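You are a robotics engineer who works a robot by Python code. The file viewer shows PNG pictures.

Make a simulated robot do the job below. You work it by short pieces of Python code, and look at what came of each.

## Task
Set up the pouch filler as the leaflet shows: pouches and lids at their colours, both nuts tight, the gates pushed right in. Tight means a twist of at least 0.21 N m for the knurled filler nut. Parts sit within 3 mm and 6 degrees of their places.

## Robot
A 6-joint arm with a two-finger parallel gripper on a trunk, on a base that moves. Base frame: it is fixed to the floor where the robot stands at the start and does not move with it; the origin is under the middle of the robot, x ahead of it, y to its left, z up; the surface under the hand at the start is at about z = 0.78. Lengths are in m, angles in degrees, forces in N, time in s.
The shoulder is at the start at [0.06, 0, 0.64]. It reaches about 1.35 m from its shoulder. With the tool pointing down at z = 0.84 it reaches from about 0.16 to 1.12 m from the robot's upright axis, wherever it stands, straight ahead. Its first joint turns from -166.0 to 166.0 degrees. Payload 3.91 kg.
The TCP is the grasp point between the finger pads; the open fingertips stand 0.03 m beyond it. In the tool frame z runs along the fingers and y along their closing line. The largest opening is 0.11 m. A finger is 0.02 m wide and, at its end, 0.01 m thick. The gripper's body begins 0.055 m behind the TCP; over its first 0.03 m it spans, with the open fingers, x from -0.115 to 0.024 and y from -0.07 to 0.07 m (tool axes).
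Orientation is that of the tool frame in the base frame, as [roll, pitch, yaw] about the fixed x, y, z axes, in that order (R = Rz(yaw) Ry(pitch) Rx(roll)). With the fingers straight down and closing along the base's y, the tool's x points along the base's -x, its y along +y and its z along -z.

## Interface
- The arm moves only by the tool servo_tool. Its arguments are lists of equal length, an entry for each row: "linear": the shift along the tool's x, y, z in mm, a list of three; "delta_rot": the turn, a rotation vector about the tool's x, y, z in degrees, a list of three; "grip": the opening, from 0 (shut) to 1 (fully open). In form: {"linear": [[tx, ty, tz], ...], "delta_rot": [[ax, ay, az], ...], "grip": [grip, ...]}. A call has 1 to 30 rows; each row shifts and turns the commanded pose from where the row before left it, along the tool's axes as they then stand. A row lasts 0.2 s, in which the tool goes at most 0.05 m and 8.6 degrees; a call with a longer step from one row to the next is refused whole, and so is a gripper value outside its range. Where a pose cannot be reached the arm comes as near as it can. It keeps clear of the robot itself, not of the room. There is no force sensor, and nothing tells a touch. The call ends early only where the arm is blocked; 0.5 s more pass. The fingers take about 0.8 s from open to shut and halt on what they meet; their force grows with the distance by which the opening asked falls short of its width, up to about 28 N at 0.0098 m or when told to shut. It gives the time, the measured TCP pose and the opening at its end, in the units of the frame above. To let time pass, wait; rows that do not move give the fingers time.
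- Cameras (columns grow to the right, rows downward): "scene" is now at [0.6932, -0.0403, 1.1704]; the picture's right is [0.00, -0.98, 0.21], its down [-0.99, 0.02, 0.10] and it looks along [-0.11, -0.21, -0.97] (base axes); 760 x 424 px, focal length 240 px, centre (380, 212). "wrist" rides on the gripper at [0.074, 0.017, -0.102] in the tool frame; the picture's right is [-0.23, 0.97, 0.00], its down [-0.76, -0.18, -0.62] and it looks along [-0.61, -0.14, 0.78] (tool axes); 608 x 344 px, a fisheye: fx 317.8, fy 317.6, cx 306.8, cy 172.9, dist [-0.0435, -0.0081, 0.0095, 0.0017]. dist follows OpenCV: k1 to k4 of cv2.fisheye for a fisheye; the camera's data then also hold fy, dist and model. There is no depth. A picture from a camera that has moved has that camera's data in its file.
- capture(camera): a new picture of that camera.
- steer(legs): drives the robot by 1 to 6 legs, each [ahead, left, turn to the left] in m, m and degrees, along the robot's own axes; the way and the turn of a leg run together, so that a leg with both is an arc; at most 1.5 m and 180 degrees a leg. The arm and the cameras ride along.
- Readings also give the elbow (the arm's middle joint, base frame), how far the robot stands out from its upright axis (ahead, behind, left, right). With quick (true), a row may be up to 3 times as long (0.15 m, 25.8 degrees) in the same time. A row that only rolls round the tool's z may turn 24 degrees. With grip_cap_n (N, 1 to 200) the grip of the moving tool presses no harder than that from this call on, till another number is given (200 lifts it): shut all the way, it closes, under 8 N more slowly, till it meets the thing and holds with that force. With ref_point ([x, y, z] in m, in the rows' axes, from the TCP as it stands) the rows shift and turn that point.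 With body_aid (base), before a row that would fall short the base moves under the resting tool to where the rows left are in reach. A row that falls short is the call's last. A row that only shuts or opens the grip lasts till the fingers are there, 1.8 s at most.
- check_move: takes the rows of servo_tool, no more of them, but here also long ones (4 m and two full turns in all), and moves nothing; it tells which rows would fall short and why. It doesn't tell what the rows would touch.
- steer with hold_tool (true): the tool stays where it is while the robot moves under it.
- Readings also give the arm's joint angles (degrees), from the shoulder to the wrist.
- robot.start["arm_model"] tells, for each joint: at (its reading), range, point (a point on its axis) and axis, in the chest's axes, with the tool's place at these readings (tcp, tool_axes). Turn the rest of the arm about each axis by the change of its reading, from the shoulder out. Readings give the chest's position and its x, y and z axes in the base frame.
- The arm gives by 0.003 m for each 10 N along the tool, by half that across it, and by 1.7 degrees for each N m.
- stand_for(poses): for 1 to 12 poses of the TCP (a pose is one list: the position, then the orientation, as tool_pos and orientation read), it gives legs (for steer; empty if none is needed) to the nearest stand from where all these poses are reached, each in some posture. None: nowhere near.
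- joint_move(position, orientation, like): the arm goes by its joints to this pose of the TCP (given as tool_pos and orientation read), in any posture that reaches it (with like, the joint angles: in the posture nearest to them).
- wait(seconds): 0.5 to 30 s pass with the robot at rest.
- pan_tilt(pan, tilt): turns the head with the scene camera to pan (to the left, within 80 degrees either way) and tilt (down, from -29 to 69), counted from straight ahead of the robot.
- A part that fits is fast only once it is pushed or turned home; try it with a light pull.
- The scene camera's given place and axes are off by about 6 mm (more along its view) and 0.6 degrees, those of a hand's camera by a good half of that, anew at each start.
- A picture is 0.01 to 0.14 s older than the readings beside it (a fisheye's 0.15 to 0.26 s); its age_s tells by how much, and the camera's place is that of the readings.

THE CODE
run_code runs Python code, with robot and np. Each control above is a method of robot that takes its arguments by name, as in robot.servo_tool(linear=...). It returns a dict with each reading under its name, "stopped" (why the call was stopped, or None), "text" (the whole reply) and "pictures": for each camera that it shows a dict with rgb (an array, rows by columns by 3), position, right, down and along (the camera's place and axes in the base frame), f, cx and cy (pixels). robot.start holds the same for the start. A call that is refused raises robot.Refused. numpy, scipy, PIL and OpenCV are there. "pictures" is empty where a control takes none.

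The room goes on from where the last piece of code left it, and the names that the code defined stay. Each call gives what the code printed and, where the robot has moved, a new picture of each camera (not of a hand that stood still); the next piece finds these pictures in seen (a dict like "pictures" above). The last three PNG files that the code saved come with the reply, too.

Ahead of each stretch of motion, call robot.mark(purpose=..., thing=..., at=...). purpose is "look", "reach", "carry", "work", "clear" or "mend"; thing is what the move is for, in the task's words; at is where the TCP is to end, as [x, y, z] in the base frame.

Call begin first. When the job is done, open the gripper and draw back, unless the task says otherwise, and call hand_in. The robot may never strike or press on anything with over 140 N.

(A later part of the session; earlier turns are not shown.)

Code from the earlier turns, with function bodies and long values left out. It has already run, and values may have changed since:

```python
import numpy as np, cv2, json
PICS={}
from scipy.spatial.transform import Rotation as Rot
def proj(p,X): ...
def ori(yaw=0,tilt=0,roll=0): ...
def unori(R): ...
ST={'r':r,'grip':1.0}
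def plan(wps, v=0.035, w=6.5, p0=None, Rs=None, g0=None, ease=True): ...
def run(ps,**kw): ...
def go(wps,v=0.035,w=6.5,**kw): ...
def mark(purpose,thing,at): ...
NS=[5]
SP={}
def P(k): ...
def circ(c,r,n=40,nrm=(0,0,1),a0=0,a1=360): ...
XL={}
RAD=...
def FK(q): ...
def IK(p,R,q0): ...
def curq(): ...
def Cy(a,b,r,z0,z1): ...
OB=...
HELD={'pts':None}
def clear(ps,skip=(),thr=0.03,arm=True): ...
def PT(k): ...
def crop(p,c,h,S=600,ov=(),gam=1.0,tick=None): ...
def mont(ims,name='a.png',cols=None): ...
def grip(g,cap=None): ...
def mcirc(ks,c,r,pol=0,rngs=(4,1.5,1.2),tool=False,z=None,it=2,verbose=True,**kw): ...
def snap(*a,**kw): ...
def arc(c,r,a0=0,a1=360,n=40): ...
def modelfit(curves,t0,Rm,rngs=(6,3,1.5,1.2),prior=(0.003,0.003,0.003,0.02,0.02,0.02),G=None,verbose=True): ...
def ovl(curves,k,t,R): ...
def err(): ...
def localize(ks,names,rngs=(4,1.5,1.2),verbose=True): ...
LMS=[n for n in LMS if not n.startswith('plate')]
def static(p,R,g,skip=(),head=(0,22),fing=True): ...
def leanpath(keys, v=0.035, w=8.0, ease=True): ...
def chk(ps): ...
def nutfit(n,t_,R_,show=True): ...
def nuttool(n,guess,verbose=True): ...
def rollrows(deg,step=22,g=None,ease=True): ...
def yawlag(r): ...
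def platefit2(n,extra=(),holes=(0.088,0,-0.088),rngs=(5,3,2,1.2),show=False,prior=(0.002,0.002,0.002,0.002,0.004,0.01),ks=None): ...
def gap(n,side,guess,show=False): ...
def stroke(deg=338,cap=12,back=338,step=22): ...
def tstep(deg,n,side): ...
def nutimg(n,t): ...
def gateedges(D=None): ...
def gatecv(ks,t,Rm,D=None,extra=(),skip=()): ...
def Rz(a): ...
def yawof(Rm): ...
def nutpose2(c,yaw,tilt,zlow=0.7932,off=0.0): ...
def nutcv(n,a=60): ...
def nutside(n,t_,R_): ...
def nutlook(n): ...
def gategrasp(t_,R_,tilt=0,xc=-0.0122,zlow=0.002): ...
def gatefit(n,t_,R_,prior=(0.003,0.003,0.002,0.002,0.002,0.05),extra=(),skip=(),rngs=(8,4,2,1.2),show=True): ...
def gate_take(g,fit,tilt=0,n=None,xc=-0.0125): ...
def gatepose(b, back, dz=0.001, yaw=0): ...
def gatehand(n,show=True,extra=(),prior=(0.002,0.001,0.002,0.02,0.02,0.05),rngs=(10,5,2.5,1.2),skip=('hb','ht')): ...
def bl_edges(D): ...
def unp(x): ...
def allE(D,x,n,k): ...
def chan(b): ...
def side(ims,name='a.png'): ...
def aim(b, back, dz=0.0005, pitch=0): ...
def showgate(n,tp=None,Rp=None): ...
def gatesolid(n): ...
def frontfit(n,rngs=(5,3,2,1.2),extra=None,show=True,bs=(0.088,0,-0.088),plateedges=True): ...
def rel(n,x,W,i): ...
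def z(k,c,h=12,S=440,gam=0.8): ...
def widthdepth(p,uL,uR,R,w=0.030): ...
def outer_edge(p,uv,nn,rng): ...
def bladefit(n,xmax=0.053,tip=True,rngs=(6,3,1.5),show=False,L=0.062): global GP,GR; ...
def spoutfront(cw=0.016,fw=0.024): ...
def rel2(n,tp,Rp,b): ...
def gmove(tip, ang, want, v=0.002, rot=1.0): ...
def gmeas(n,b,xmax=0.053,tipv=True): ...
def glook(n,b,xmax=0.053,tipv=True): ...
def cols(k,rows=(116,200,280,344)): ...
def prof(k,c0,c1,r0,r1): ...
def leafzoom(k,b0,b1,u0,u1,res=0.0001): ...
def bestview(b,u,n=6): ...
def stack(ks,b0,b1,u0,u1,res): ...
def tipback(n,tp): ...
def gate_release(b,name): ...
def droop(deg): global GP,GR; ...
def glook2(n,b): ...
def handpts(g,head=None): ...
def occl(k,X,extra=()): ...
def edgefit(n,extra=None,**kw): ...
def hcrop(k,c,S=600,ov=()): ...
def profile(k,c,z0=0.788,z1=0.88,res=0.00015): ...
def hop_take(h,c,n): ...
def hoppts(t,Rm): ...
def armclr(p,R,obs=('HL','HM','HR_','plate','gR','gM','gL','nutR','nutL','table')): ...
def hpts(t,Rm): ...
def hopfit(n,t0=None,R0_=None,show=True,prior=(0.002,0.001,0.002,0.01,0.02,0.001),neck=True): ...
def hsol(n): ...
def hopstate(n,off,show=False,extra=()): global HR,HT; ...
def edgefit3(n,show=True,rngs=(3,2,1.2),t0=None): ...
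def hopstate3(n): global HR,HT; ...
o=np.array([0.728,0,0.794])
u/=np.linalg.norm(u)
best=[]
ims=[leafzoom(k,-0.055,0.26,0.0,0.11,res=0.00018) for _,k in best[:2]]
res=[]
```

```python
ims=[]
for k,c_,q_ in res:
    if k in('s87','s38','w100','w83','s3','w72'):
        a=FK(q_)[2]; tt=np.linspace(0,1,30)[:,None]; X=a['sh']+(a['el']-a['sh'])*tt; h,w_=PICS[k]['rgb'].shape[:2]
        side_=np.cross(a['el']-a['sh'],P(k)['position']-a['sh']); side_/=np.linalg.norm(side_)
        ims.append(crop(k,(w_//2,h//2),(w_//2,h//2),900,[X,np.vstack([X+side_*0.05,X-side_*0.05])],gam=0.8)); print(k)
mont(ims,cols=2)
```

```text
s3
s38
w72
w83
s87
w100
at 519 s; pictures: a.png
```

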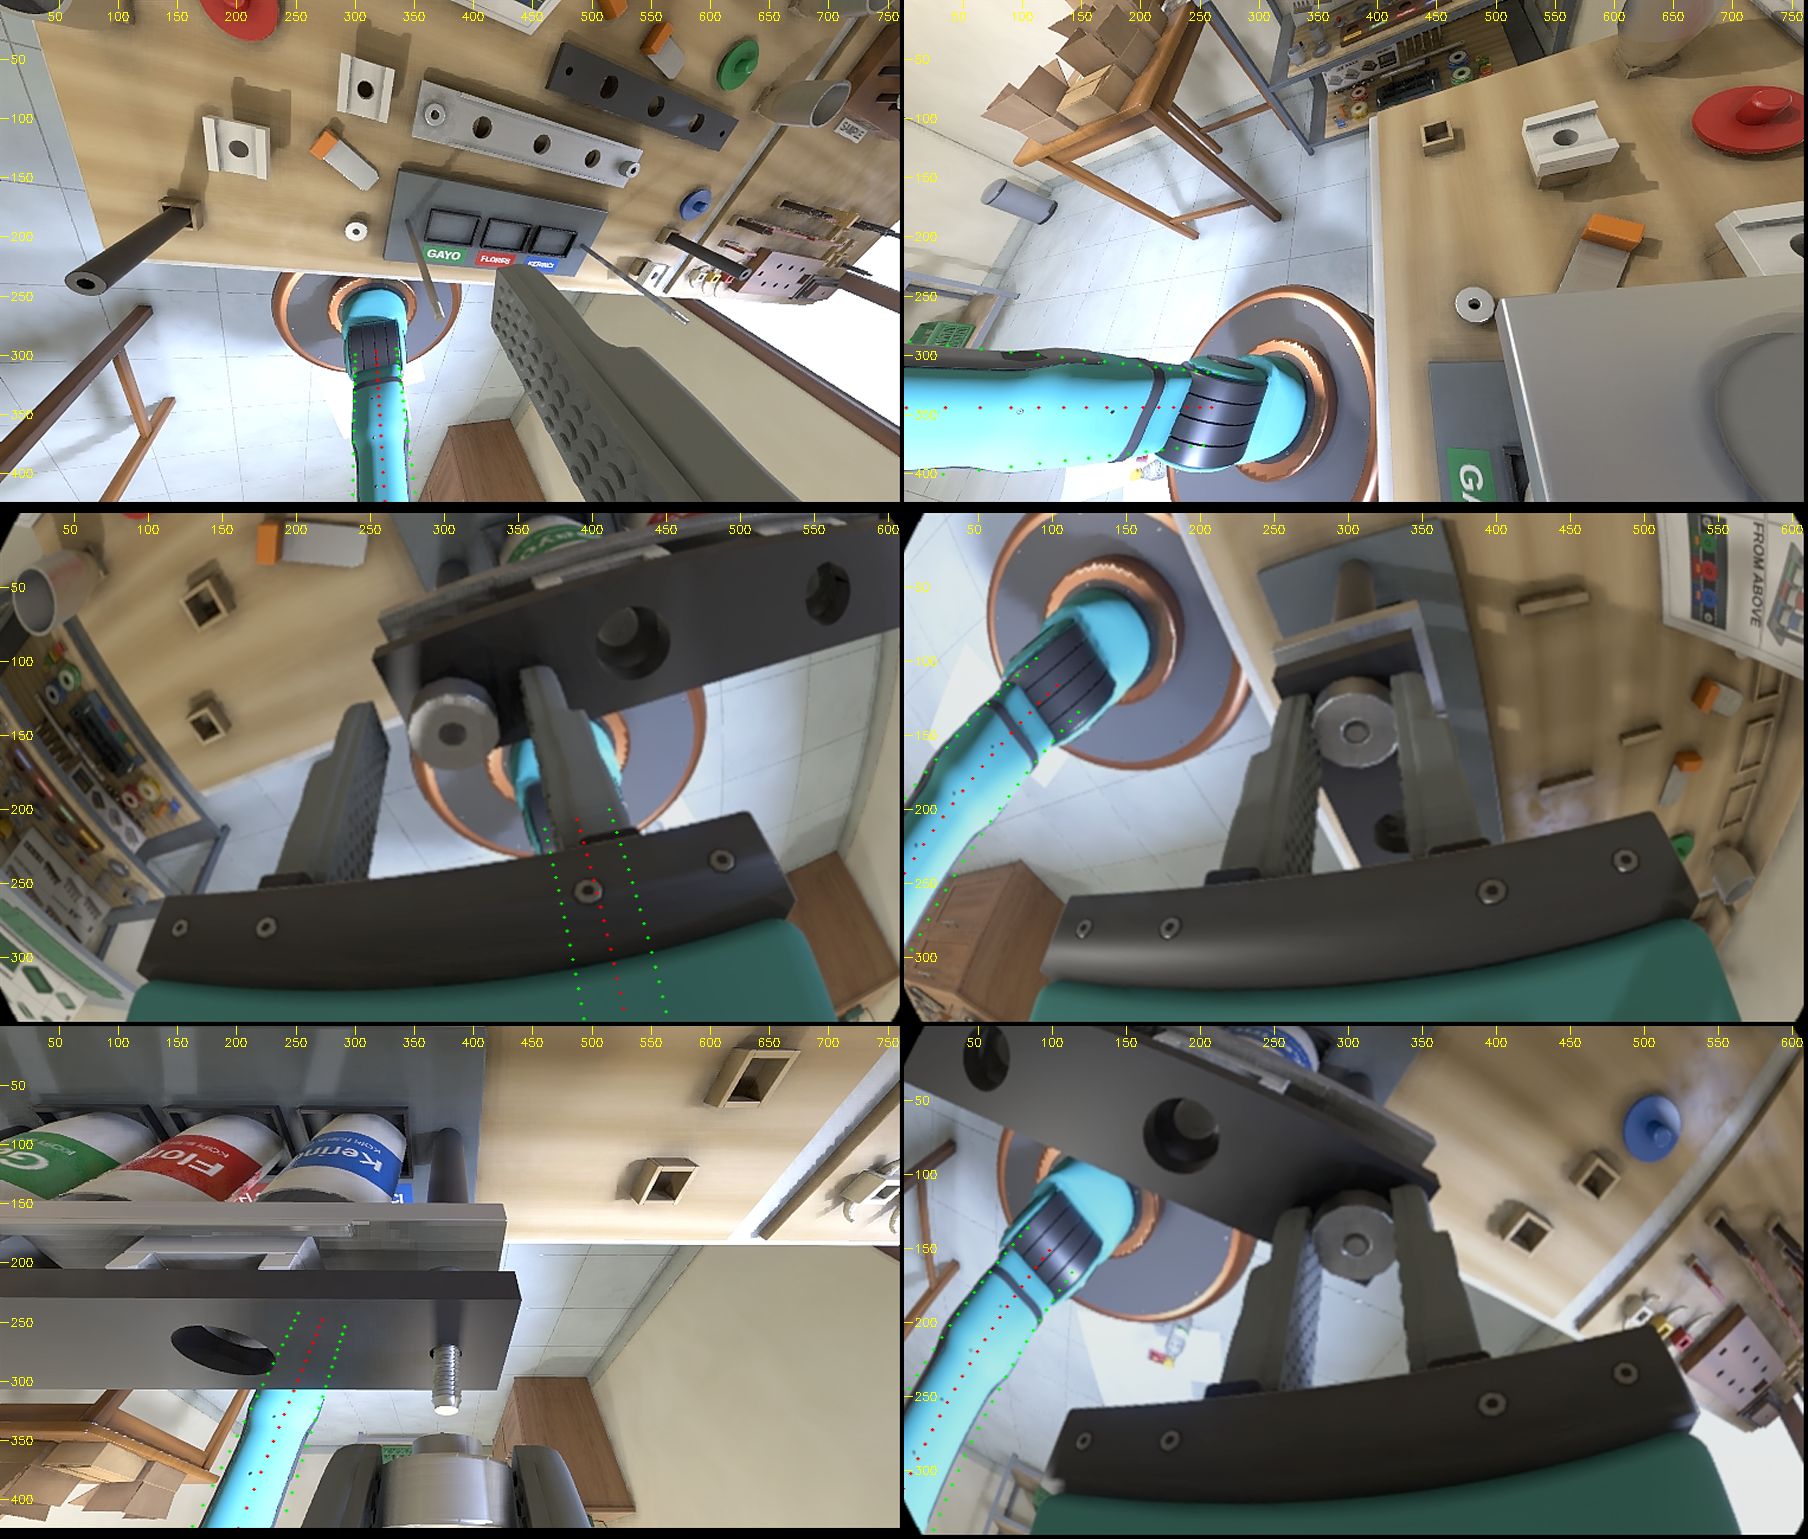

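```python
p=ST['p'].copy(); HELD['pts']=None
mark('clear','hopper',p+[0,0,0.045]); grip(0.66)
c=XL['lidG'].copy(); tg=np.array([c[0],c[1],0.8365+0.022])
ps1=plan([(p+[0,0,0.045],None,0.66)],v=0.025,ease=False); p1=ps1[-1][0]
ps2=leanpath([(p1,180,30,0,0.66),(p1+[0.05,-0.025,0.008],180,26,0,0.62),((0.68,-0.31,1.04),180,10,0,0.45),(tg+[-0.008,0.004,0.05],180,0,0,0.33),(tg,180,0,0,0.33)],v=0.038)
clear(ps1+ps2,skip=(),thr=0.06); chk(ps1+ps2)
```

```text
t=519.5 tcp [ 0.4819 -0.1985  1.0489] ypr [ 0.2 30.1 -0.2] err_mm [-0.1 -0.   0.6] w 0.0728 J [48.8, -20.6, 0.0, 113.8, 18.5, 62.2, -39.2] 
rows 16 endq [ 43.  25.  80.   0.  75. -28.] fing-HR_ 6@0; fing-lidG 9@15; fing-HM 10@0; fing-nutR 29@0; fing-rodR 32@0; fing-table 37@15; fore-HR_ 38@15; fing-plate 45@0; body-HR_ 49@0; body-HM 55@0; fing-gR 55@0; fing-bossR 55@0; fing-sp3 56@0; fing-gM 57@0; fing-sp2 58@0; fing-gRb 59@0
every row is in reach
at 520 s; pictures: scene, wrist
```

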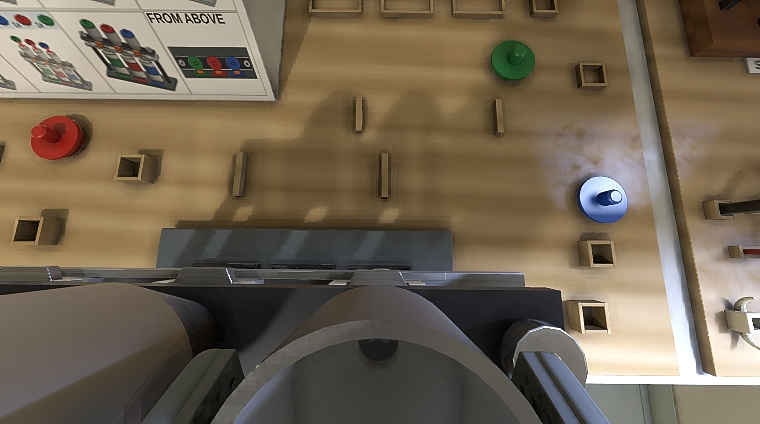

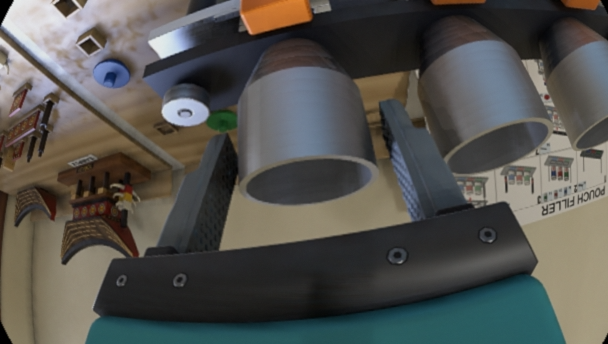

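```python
run(ps1); mark('reach','green lid',[c[0],c[1],0.8365]); run(ps2)
ks=snap(4); n=NS[0]; LMS.remove('lidG'); localize(ks,LMS)
c2=mcirc(ks,c,RAD['lidG']); print(c2-c,RAD['lidG'])
kn=mcirc(ks,c2+[0,0,0.0163],0.008)
side([crop(ks[0],(380,300),(150,120),900,[circ(c2,0.0298,60),circ(kn,0.008,30)],gam=0.7),crop(ks[1],(305,110),(110,88),900,[circ(c2,0.0298,60),circ(kn,0.008,30)],gam=0.7)])
```

```text
t=520.4 tcp [ 0.48   -0.1969  1.0943] ypr [ 0.2 30.1 -0.2] err_mm [-2.1  1.5  1. ] w 0.0728 J [48.7, -20.4, 0.0, 108.9, 17.7, 66.7, -37.5] 
t=524.4 tcp [ 0.7897 -0.3799  0.8606] ypr [ 0.3 -0.2 -0.2] err_mm [-0.7 -0.2  2.1] w 0.0366 J [43.3, 24.2, 0.0, 80.2, -0.2, 75.3, -28.6] 
pics ['s147', 'w147'] pose [ 0.79   -0.3796  0.8605] [ 0.24 -0.14 -0.21] vs cmd [-0.4  0.2  2. ] w 0.0366 head [0.1, 21.9]
loc 147 0 bad [] vs read [0. 0. 0.] [0. 0. 0.] vs cmd [-0.4  0.2  2. ]
[ 0.791  -0.3794  0.8038] [[-0.3, -0.0], [-0.2, 0.0]] [('s147', np.float64(29.67), 0.13), ('w147', np.float64(29.85), 0.15)]
[6.13273906e-04 3.98505765e-04 8.43620210e-05] 0.0298
[ 0.7913 -0.3798  0.8207] [[0.1, 0.0], [0.1, -0.0]] [('s147', np.float64(7.78), 0.41), ('w147', np.float64(8.09), 0.43)]
at 525 s; pictures: scene, wrist, a.png
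```

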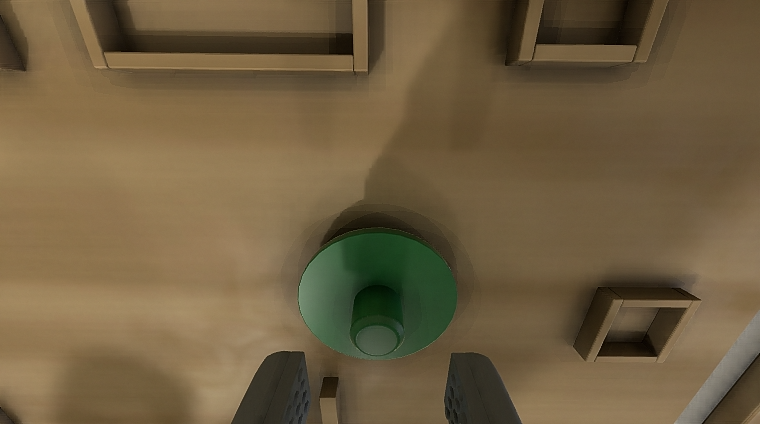

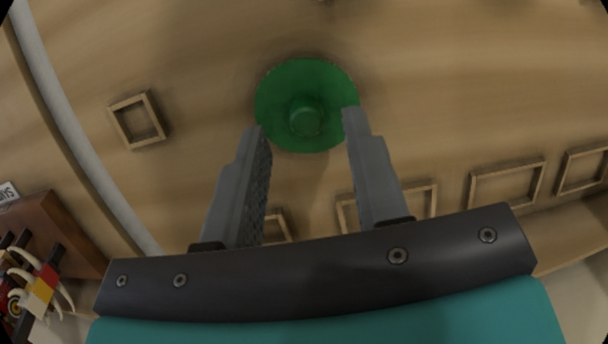

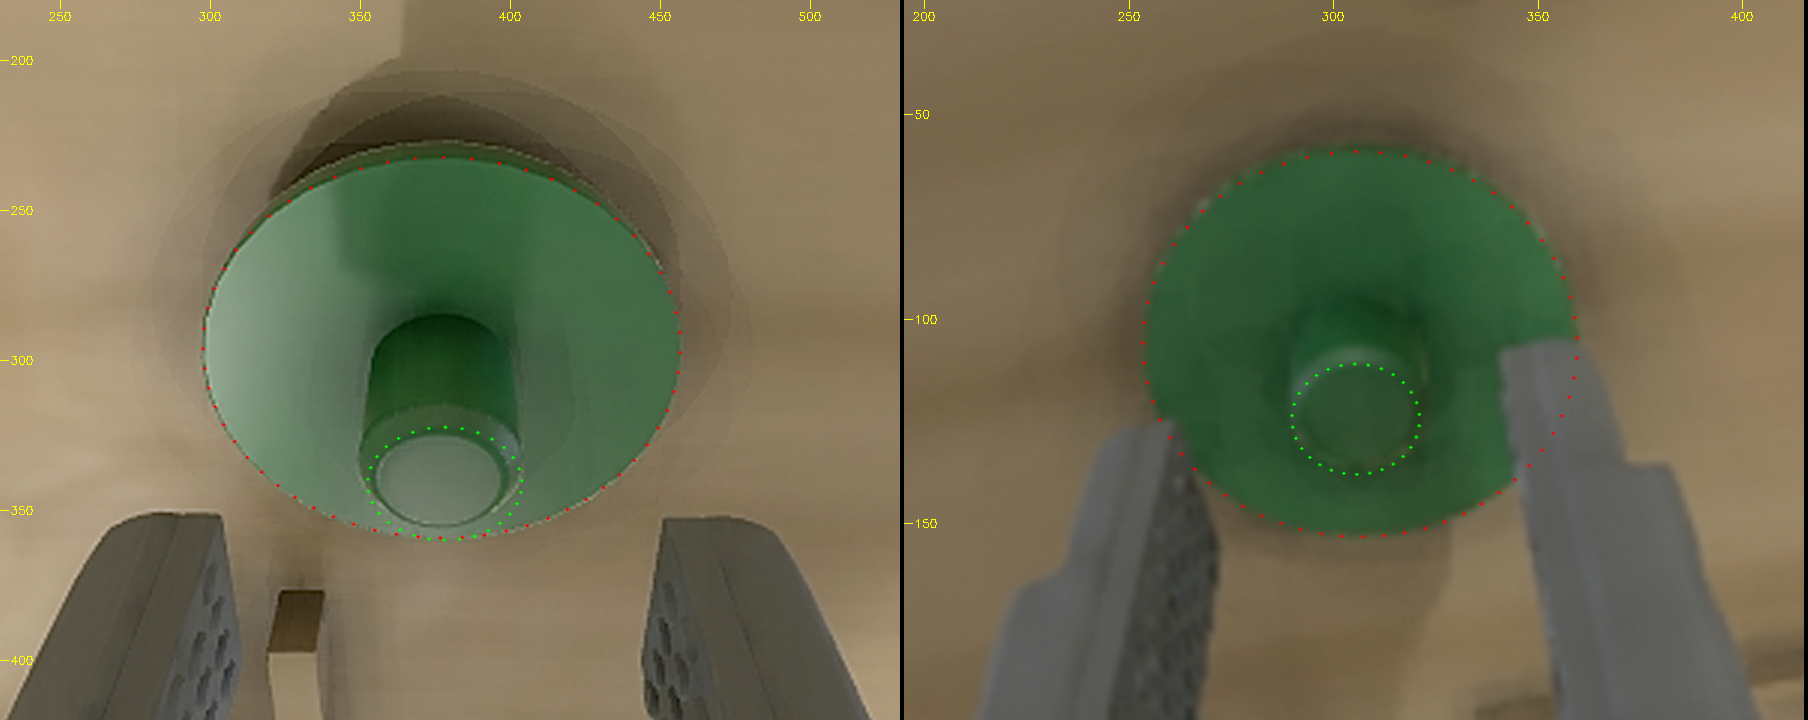

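```python
def lid_take(name,label,c):
    e=err(); tg=np.array([c[0],c[1],c[2]+0.032]); R=ST['R']
    mark('reach',label,tg); go([(tg-e,R,0.28)],v=0.014); grip(0,13); OB.pop(name)
    ks=snap(4); P(ks[0]); return NS[0]
def lidfit(n,t0,R0_,show=True,prior=(0.002,0.001,0.002,0.01,0.02,0.001)):
    s_,w_='s%d'%n,'w%d'%n; cv=[]; T,R=SP[n]; kn=T+R@t0
    for k in(s_,w_):
        X,Tn=arc([0,0,0],0.0298,0,360,90); ok=~occl(k,T+(t0+X@R0_.T)@R.T,[Cy(kn[0],kn[1],0.0098,kn[2],kn[2]+0.017)])
        if ok.sum()>3: cv.append((k,(X[ok],Tn[ok])))
    t,Rm=modelfit(cv,t0,R0_,rngs=(3,2,1.2),prior=prior,G=PT,verbose=show)
    print('lid top in tool',(t*1000).round(2),'tilt',np.degrees(Rot.from_matrix(Rm).as_rotvec()).round(2))
    if show: side([crop(PT(s_),(378,320),(170,104),900,[ovl(cv,s_,t,Rm)],gam=0.8),crop(PT(w_),(305,130),(110,85),850,[ovl(cv,w_,t,Rm)],gam=0.7)])
    return t,Rm
n=lid_take('lidG','green lid',c2); T,R=SP[n]
LT,LR=lidfit(n,np.array([0,0,0.032]),np.eye(3))
```

```text
t=525.9 tcp [ 0.7915 -0.3788  0.8359] ypr [ 0.3  0.1 -0.1] err_mm [0.1 0.7 2.1] w 0.0304 J [43.2, 24.7, 0.0, 82.1, 0.0, 72.8, -28.6] 
t=527.2 tcp [ 0.7916 -0.3786  0.8361] ypr [ 0.3 -0.1 -0. ] err_mm [0.1 0.9 2.3] w 0.0168 J [43.2, 24.8, 0.0, 82.0, 0.0, 73.1, -28.6] 
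pics ['s148', 'w148'] pose [ 0.791  -0.3776  0.836 ] [ 0.25 -0.15 -0.01] vs cmd [-0.5  1.9  2.1] w 0.0168 head [0.1, 21.9]
fit dx [ 0.34 -0.05 -0.07] [ 0.22 -0.46  0.  ] [('s148', 54, -0.0, 0.15), ('w148', 48, -0.1, 0.31)]
lid top in tool [ 0.34 -0.05 31.93] tilt [ 0.22 -0.46  0.  ]
at 528 s; pictures: scene, wrist, a.png
```

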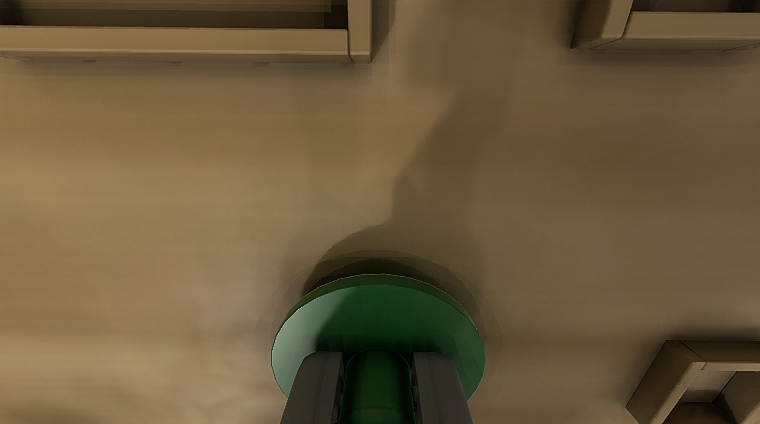

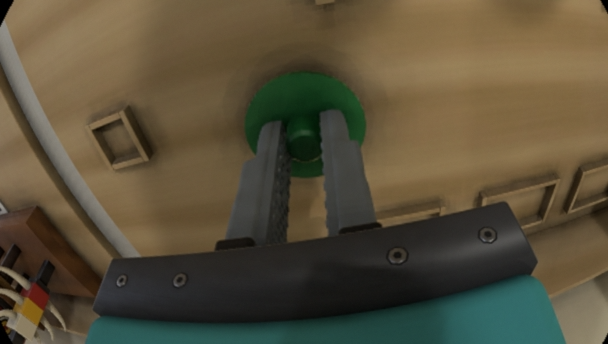

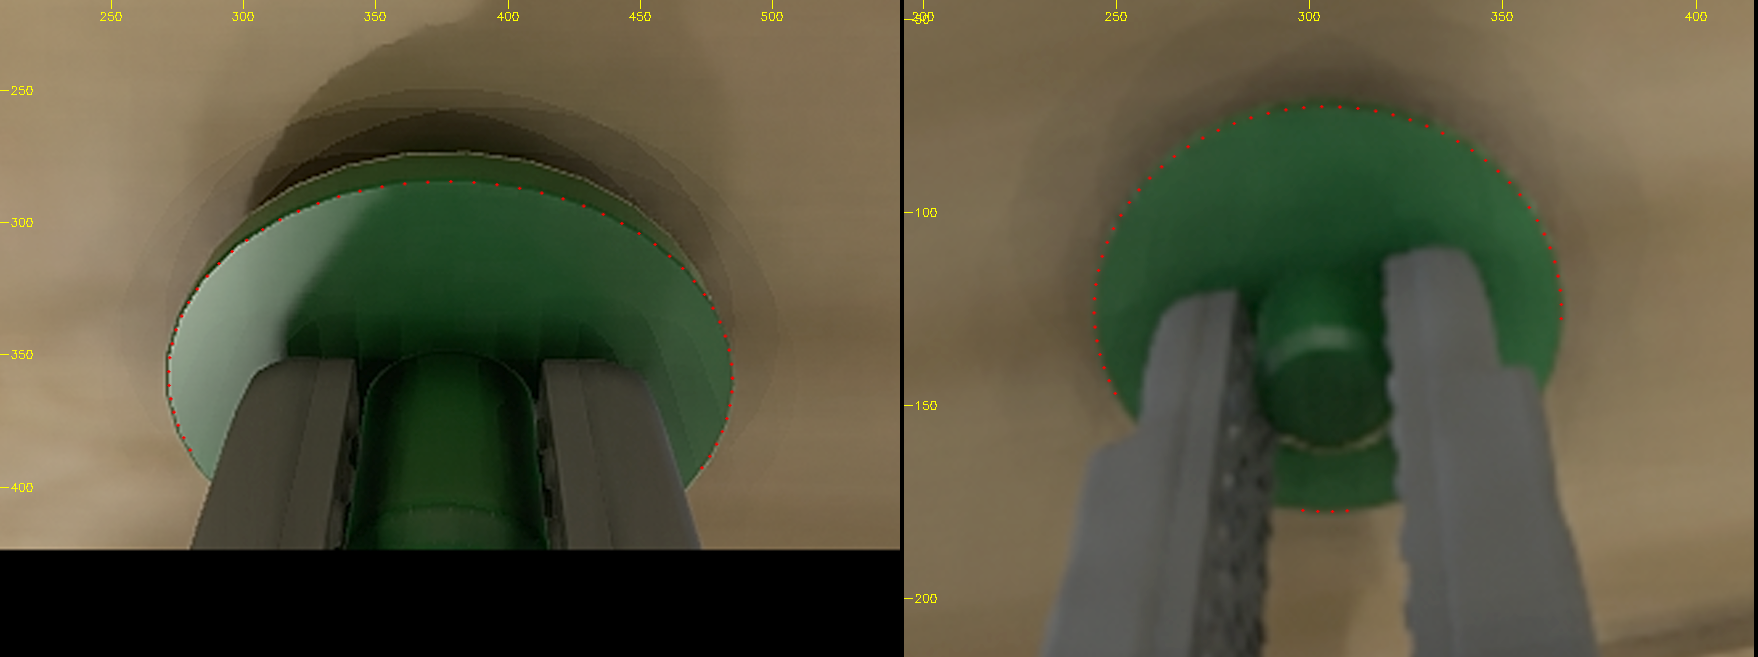

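```python
def lidpts(t,Rm): return t+np.vstack([circ(np.array([0,0,z]),r,24) for z,r in((0,0.03),(0.004,0.03),(0.012,0.0265),(0.012,0.013))])@Rm.T
HELD['pts']=lidpts(LT,LR)
p=ST['p']; HC={'G':np.array([0.4894,-0.0222,1.053]),'R':np.array([0.4893,-0.1101,1.053]),'B':np.array([0.4892,-0.1982,1.053])}
tg=HC['G']+[0.001,-0.001,0.044+0.009]
ps=leanpath([(p,0,0,0,0),(p+[0,0,0.025],0,0,0,0),((0.72,-0.29,1.02),0,0,0,0),((0.585,-0.11,1.125),0,0,0,0),((0.50,-0.03,1.128),0,0,0,0),(tg,0,0,0,0)],v=0.034)
clear(ps,thr=0.06); chk(ps)
```

```text
rows 20 endq [ 20. -15. 101.   0.  94.  -5.] held-table 6@0; held-HL 9@19; fing-table 20@0; fing-HL 23@19; held-HM 31@19; fore-HR_ 34@0; fing-HM 50@17; held-hop2_holder 55@0; head-backboard 55@0
every row is in reach
at 528 s; pictures: scene, wrist
```

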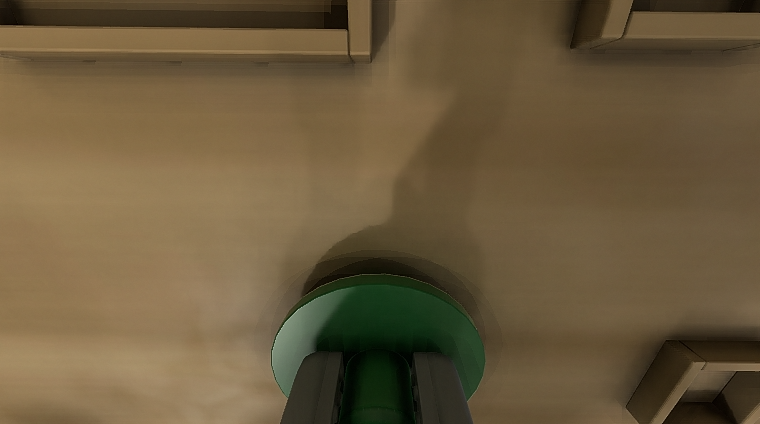

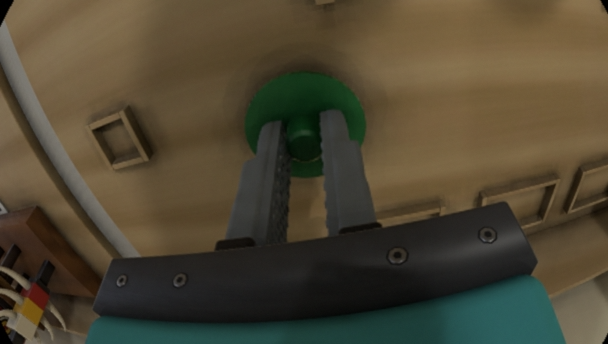

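```python
mark('carry','green lid',HC['G']+[0,0,0.036]); run(ps)
def rimfit(n,c0,show=True):
    s_,w_='s%d'%n,'w%d'%n; T,R=SP[n]; L=T+R@LT; cv=[]
    ex=[Cy(L[0],L[1],0.0306,L[2]-0.0048,L[2]+0.0005),Cy(L[0],L[1],0.027,L[2]-0.0125,L[2])]
    for k in(s_,w_):
        for r_ in(0.0269,0.0299):
            X,Tn=arc([0,0,0],r_,0,360,120); ok=~occl(k,c0+X,ex)
            if ok.sum()>3: cv.append((k,(X[ok],Tn[ok])))
    t,Rm=modelfit(cv,c0,np.eye(3),rngs=(3,2,1.2),prior=(0.002,0.002,0.002,0.003,0.003,0.001),verbose=show)
    pl=T+R@(LT+LR@[0,0,0.012]); print('rim',t.round(4),'plug-rim mm',((pl-t)*1000).round(2),'lid lean',np.degrees((R@LR@[0,0,-1])[:2]).round(2))
    if show: side([crop(s_,(378,310),(170,114),900,[ovl(cv,s_,t,Rm)],gam=0.8),crop(w_,(305,120),(110,85),850,[ovl(cv,w_,t,Rm)],gam=0.7)],'b.png')
    return t,pl-t
ks=snap(4); n=NS[0]; localize(ks,LMS); LT,LR=lidfit(n,LT,LR,show=False); t,d=rimfit(n,HC['G'])
for h in 'RB': print(h,mcirc(ks,HC[h],0.0269,pol=1))
```

```text
t=532.9 tcp [ 0.4895 -0.0228  1.1039] ypr [ 0.3 -0.1 -0. ] err_mm [-0.9  0.4 -2.1] w 0.0168 J [19.9, -15.2, 0.0, 100.9, 0.0, 94.3, -5.2] 
pics ['s149', 'w149'] pose [ 0.4894 -0.0214  1.1045] [ 0.28 -0.11 -0.01] vs cmd [-1.   1.8 -1.5] w 0.0168 head [0.1, 21.9]
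loc 149 6 bad [] vs read [ 0.1 -0.   0.2] [ 0.01 -0.01 -0.01] vs cmd [-0.9  1.7 -1.4]
lid top in tool [ 0.28  0.05 31.64] tilt [ 0.03 -0.3   0.  ]
fit dx [ 0.11 -0.2  -0.14] [ 0.01 -0.03  0.  ] [('s149', 40, 0.0, 0.14), ('s149', 48, -0.0, 0.18), ('w149', 13, -0.1, 0.16), ('w149', 36, 0.1, 0.18)]
rim [ 0.4895 -0.0224  1.0529] plug-rim mm [-0.31  0.97  8.13] lid lean [-0.2   0.03]
[ 0.4894 -0.11    1.0528] [[-0.0, -0.0], [-0.0, 0.0]] [('s149', np.float64(26.89), 0.08), ('w149', np.float64(26.71), 0.07)]
R [ 0.48944185 -0.11000512  1.05281933]
[ 0.4893 -0.1979  1.053 ] [[0.0, 0.0]] [('w149', np.float64(26.43), 0.15)]
B [ 0.48933287 -0.19794484  1.053     ]
at 533 s; pictures: scene, wrist, b.png
```

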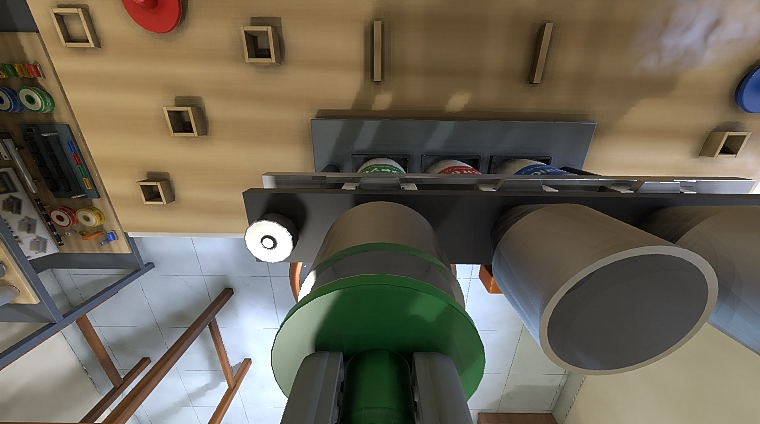

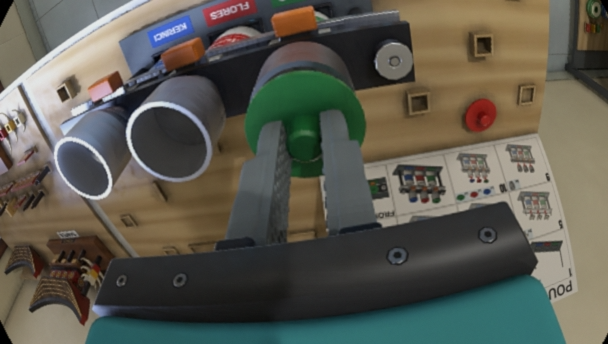

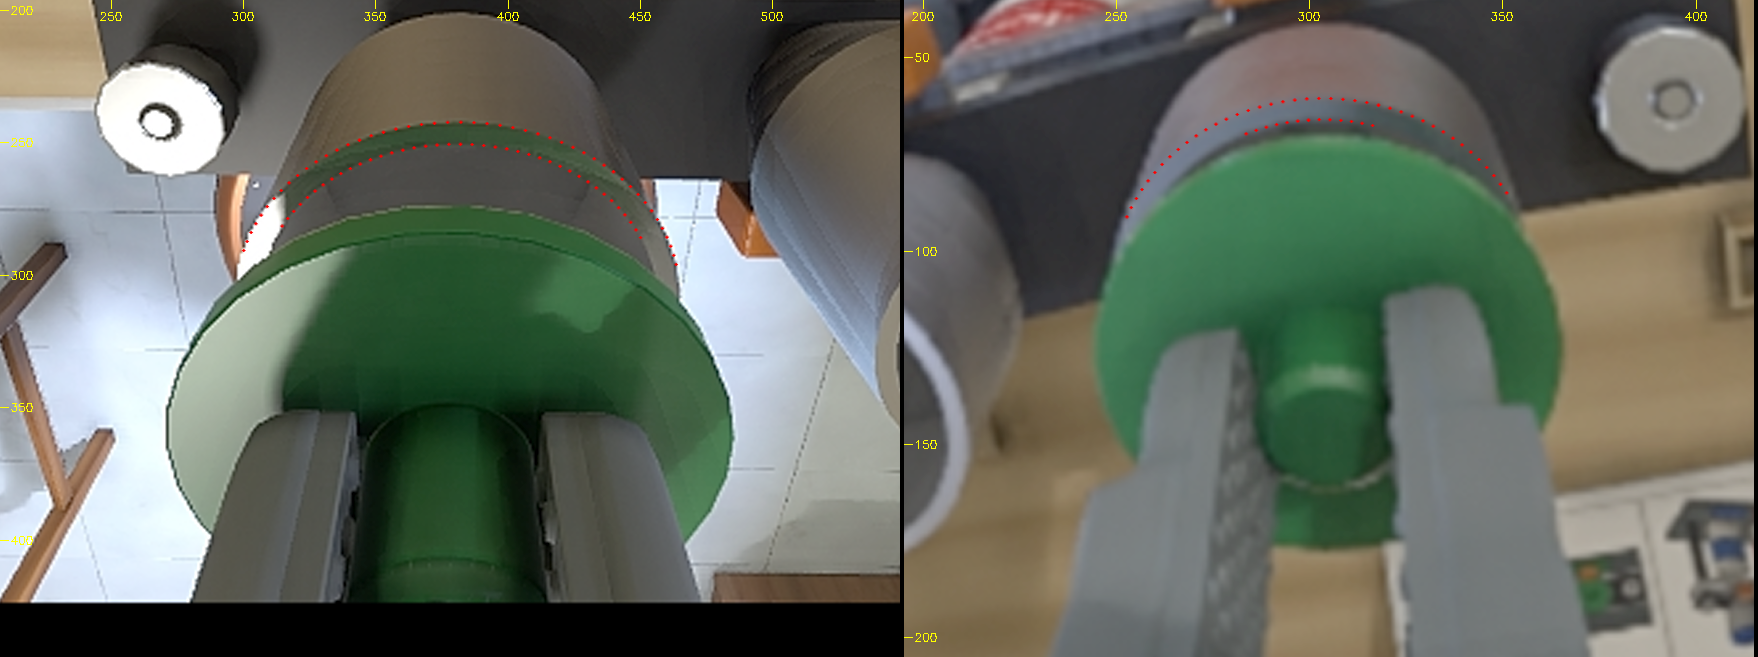

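```python
p=ST['p']; go([(p+[0.0007,-0.0007,-0.0066],None,0)],v=0.004)
ks=snap(4); n=NS[0]; localize(ks,LMS); LT,LR=lidfit(n,LT,LR,show=False); t,d=rimfit(n,t,show=True)
```

```text
t=534.4 tcp [ 0.4897 -0.0222  1.0991] ypr [ 0.3 -0.1 -0. ] err_mm [-1.4  1.7 -0.3] w 0.0168 J [20.0, -15.3, 0.0, 101.6, 0.0, 93.7, -5.4] 
pics ['s150', 'w150'] pose [ 0.4895 -0.0224  1.0989] [ 0.24 -0.11 -0.02] vs cmd [-1.6  1.5 -0.5] w 0.0168 head [0.1, 21.9]
loc 150 7 bad [] vs read [ 0.1 -0.   0.1] [ 0.   -0.01 -0.01] vs cmd [-1.5  1.5 -0.5]
lid top in tool [2.500e-01 3.000e-02 3.163e+01] tilt [-0.08 -0.33  0.  ]
fit dx [-0.29  0.12  0.26] [ 0.   -0.03  0.  ] [('s150', 27, 0.1, 0.16), ('s150', 41, -0.0, 0.14), ('w150', 33, 0.0, 0.15)]
rim [ 0.4892 -0.0223  1.0531] plug-rim mm [ 0.18 -0.1   2.19] lid lean [-0.23 -0.06]
at 535 s; pictures: scene, wrist, b.png
```

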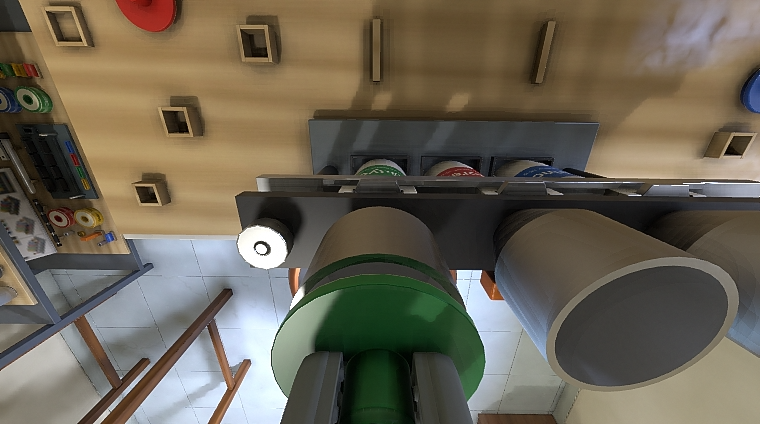

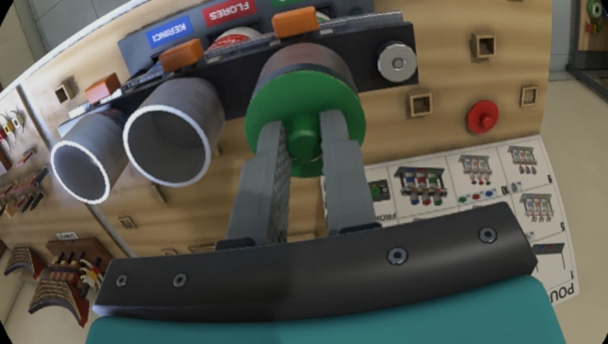

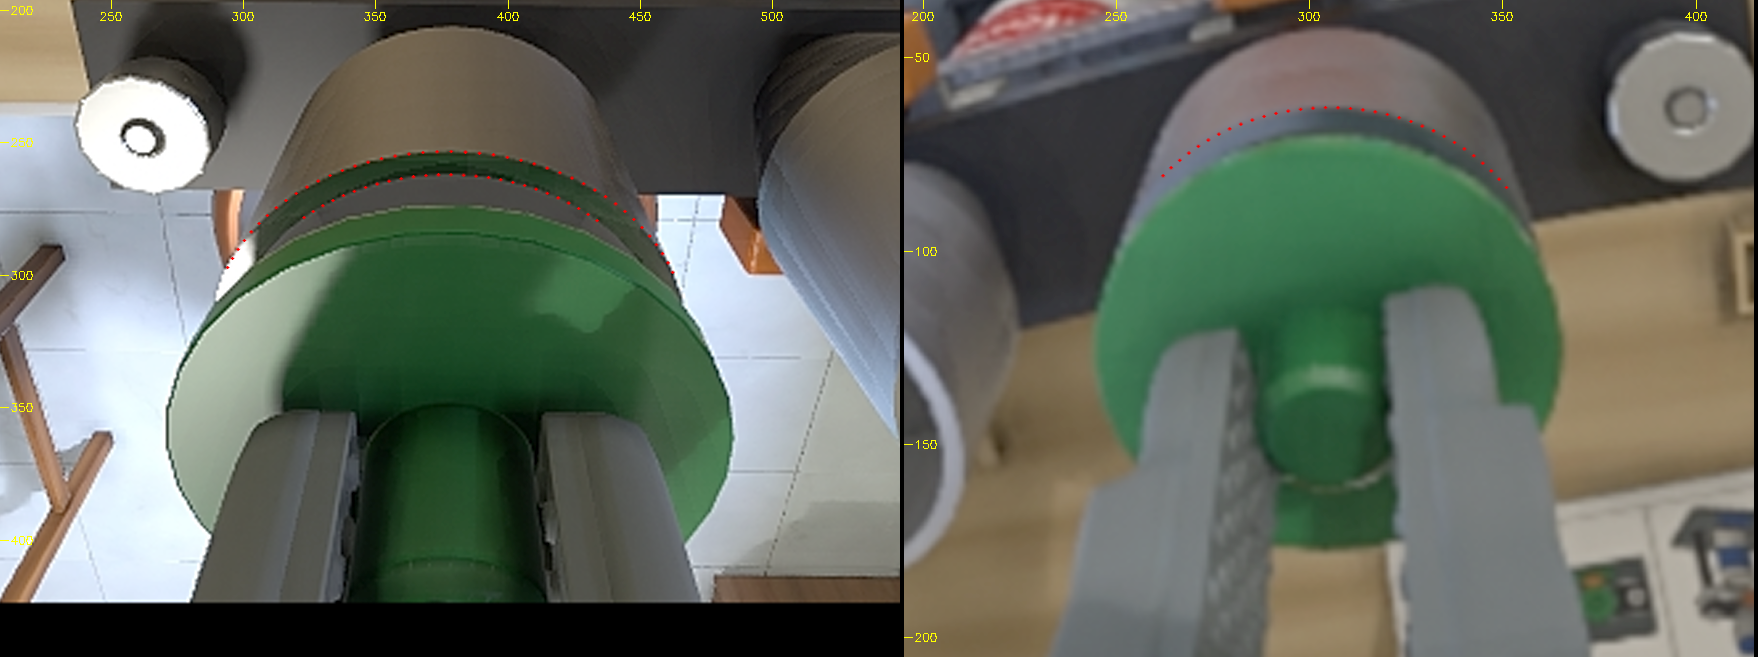

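```python
def lidz(n):
    T,R=SP[n]; L=T+R@LT; print('lid top',L.round(4),'lean',np.degrees((R@LR@[0,0,-1])[:2]).round(2),'tool-cmd',((T-ST['p'])*1000).round(1)); return L
p=ST['p']; go([(p+[0.0001,0.0001,-0.0065],None,0)],v=0.003)
ks=snap(4); n=NS[0]; localize(ks,LMS); LT,LR=lidfit(n,LT,LR,show=True); L=lidz(n); print(edgefit(n,extra=[OB['HL'],OB['HM'],OB['HR_']],show=False)[0])
```

```text
t=536.2 tcp [ 0.4892 -0.0233  1.0941] ypr [ 0.3 -0.1 -0. ] err_mm [-2.   0.5  1.2] w 0.0168 J [20.1, -15.3, 0.0, 102.2, 0.0, 93.1, -5.5] 
pics ['s151', 'w151'] pose [ 0.4896 -0.0233  1.0937] [ 0.26 -0.14 -0.02] vs cmd [-1.6  0.5  0.8] w 0.0168 head [0.1, 21.9]
loc 151 5 bad [] vs read [ 0.  0. -0.] [ 0. -0. -0.] vs cmd [-1.5  0.5  0.7]
fit dx [ 0.04 -0.04  0.02] [-0.06  0.11 -0.  ] [('s151', 54, -0.1, 0.21), ('w151', 48, -0.0, 0.27)]
lid top in tool [ 2.900e-01 -1.000e-02  3.165e+01] tilt [-0.13 -0.23  0.  ]
lid top [ 0.4893 -0.0233  1.062 ] lean [-0.09 -0.11] tool-cmd [-1.5  0.5  0.7]
[ 0.48955217 -0.11021237  0.9844748 ]
at 537 s; pictures: scene, wrist, a.png
```

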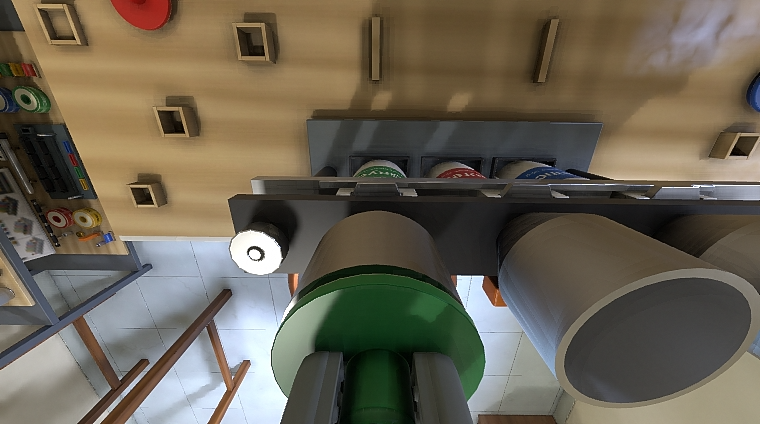

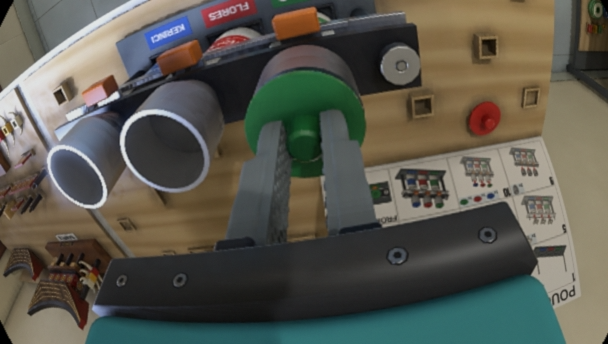

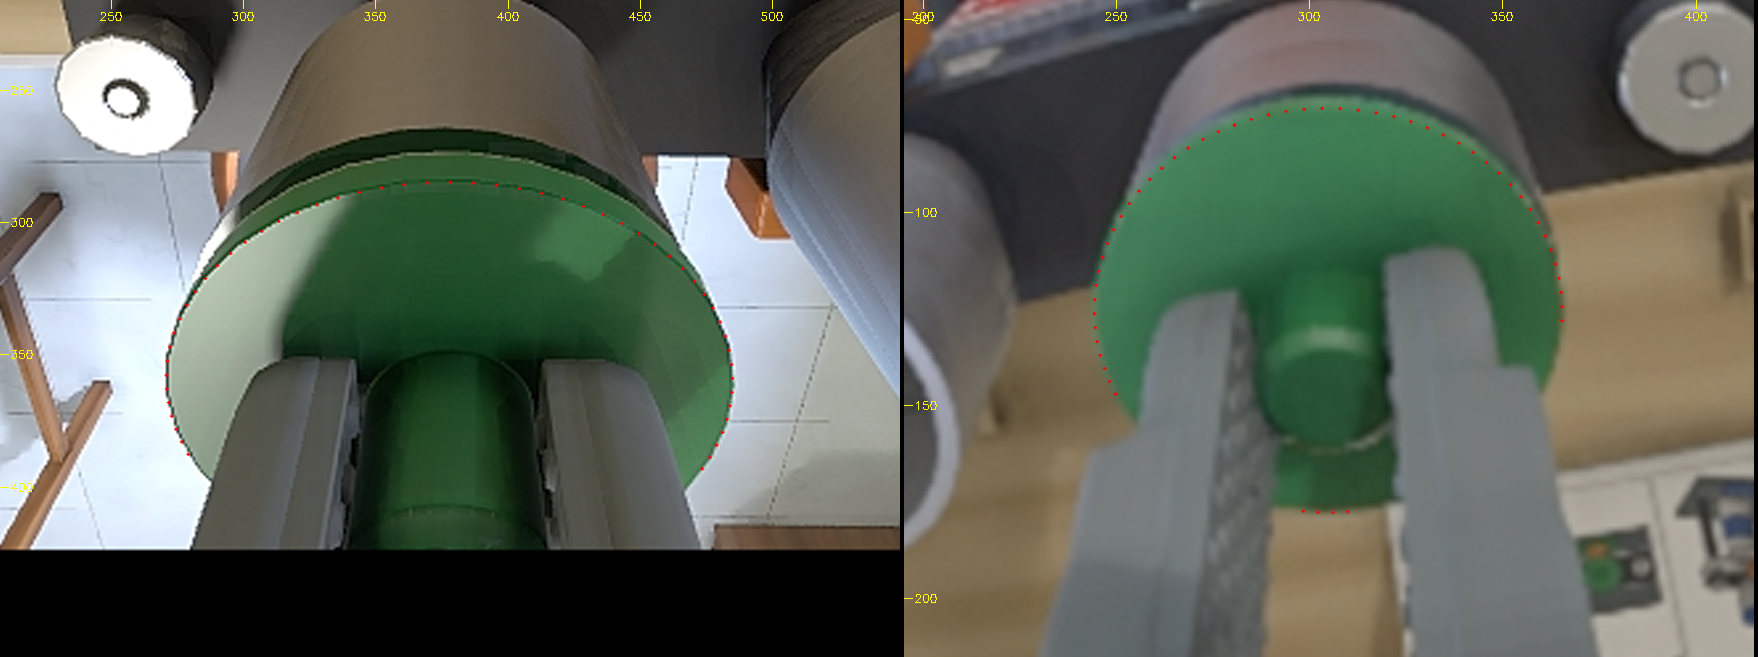

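```python
mark('work','green lid',HC['G']+[0,0,0.0356])
p=ST['p']; go([(p+[0.0,0.0006,-0.0095],None,0)],v=0.003)
ks=snap(4); n=NS[0]; localize(ks,LMS); LT,LR=lidfit(n,LT,LR,show=True); L=lidz(n); print(edgefit(n,extra=[OB['HL'],OB['HM'],OB['HR_']],show=False)[0])
```

```text
t=537.9 tcp [ 0.4908 -0.0225  1.0897] ypr [ 0.3 -0.  -0. ] err_mm [-0.4  0.7  6.3] w 0.0168 J [20.0, -15.4, 0.0, 102.8, 0.0, 92.5, -5.4] 
pics ['s152', 'w152'] pose [ 0.4902 -0.0223  1.0891] [ 0.24 -0.06 -0.04] vs cmd [-1.   0.9  5.7] w 0.0168 head [0.1, 21.9]
loc 152 6 bad [] vs read [-0.1 -0.3 -0.2] [-0.02  0.01 -0.01] vs cmd [-1.1  0.6  5.6]
fit dx [-0.04  0.05 -0.06] [-0.06 -0.05 -0.  ] [('s152', 54, -0.0, 0.18), ('w152', 47, -0.1, 0.39)]
lid top in tool [ 0.25  0.04 31.59] tilt [-0.2  -0.28  0.  ]
lid top [ 0.4898 -0.0226  1.0574] lean [-0.2  -0.14] tool-cmd [-1.1  0.6  5.6]
[ 0.48989076 -0.10998802  0.98436556]
at 538 s; pictures: scene, wrist, a.png
```

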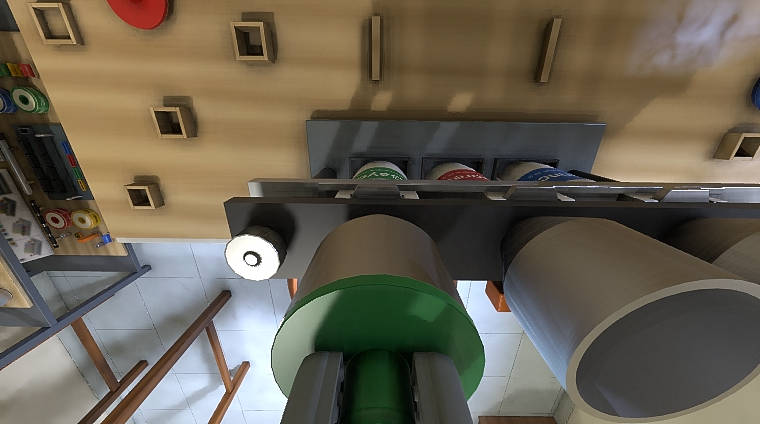

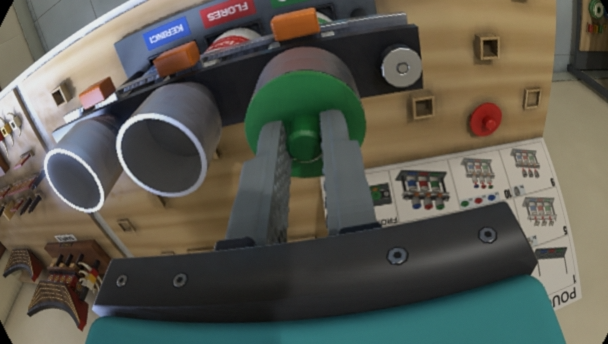

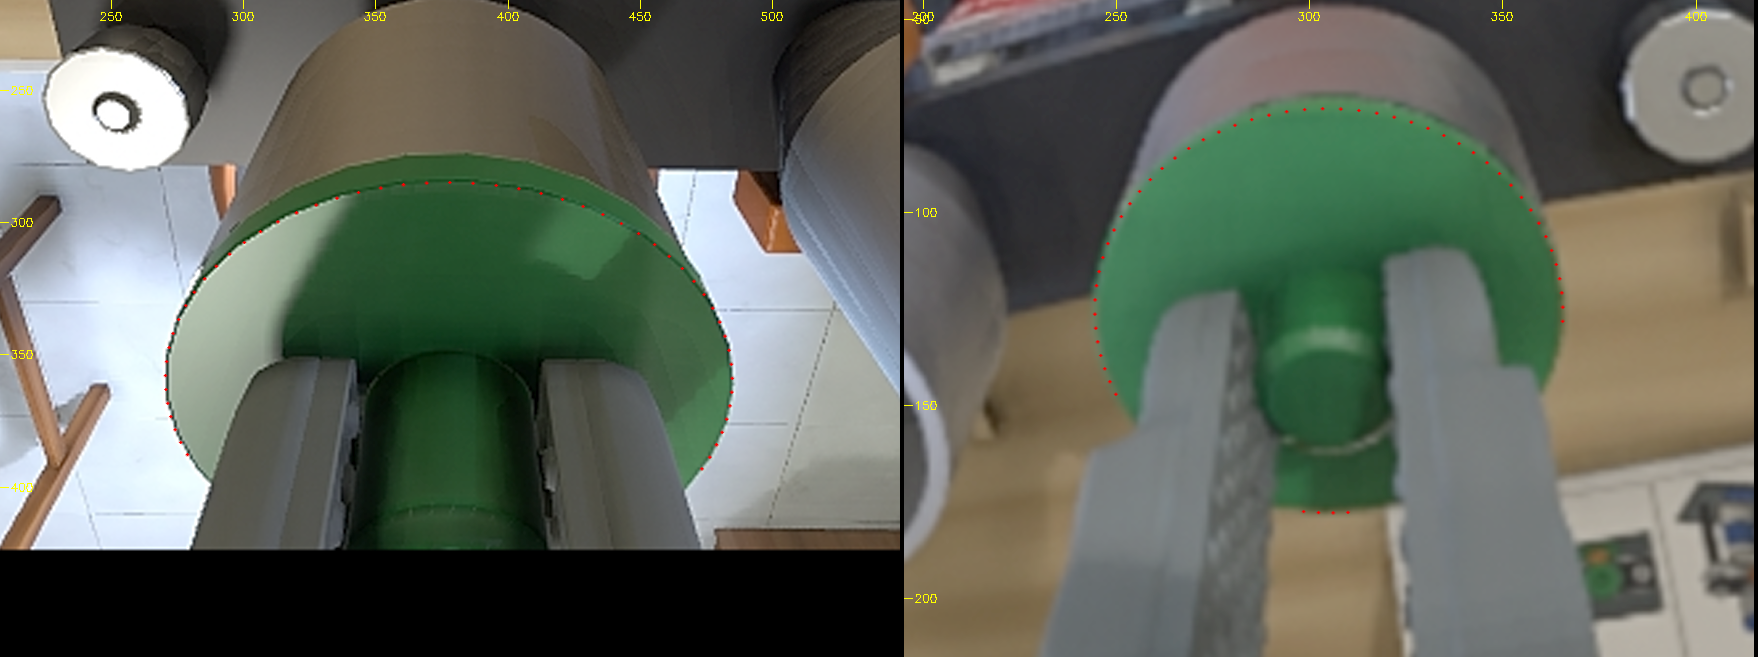

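```python
p=ST['p'].copy(); go([(p+[0,0,-0.006],None,0)],v=0.003)
ks=snap(3); n=NS[0]; localize(ks,LMS); LT,LR=lidfit(n,LT,LR,show=False); L=lidz(n); n_press=n
zt=1.0572+LT[2]+0.003
go([(np.array([p[0],p[1],zt]),None,0)],v=0.005)
ks=snap(4); n=NS[0]; localize(ks,LMS); LT,LR=lidfit(n,LT,LR,show=False); L=lidz(n)
side([crop('s%d'%n_press,(378,280),(130,90),900,gam=0.8),crop('s%d'%n,(378,280),(130,90),900,gam=0.8)])
```

```text
t=539.2 tcp [ 0.4892 -0.0232  1.0874] ypr [ 0.3  0.1 -0. ] err_mm [-2.  0. 10.] w 0.0172 J [20.0, -15.4, 0.0, 103.0, 0.0, 92.3, -5.4] 
pics ['s153', 'w153'] pose [ 0.4895 -0.023   1.087 ] [0.26 0.06 0.01] vs cmd [-1.7  0.2  9.6] w 0.0171 head [0.1, 21.9]
loc 153 6 bad [] vs read [0.1 0.  0. ] [-0. -0. -0.] vs cmd [-1.6  0.3  9.7]
lid top in tool [ 0.17 -0.04 30.29] tilt [-0.91 -0.36  0.  ]
lid top [ 0.4895 -0.023   1.0568] lean [-0.42 -0.92] tool-cmd [-1.6  0.3  9.7]
t=540.8 tcp [ 0.491  -0.0234  1.0905] ypr [ 0.3 -0.   0. ] err_mm [-0.2 -0.2  0. ] w 0.0169 J [20.0, -15.4, 0.0, 102.5, 0.0, 92.9, -5.4] 
pics ['s154', 'w154'] pose [ 0.4898 -0.023   1.0915] [ 0.26 -0.07 -0.04] vs cmd [-1.4  0.2  1. ] w 0.017 head [0.1, 21.9]
loc 154 6 bad [] vs read [-0.4  0.2 -0.2] [0.01 0.02 0.02] vs cmd [-1.8  0.4  0.8]
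lid top in tool [2.600e-01 2.000e-02 3.004e+01] tilt [-0.29 -0.22  0.  ]
lid top [ 0.4891 -0.0228  1.0612] lean [-0.12 -0.26] tool-cmd [-1.8  0.4  0.8]
at 541 s; pictures: scene, wrist, a.png
```

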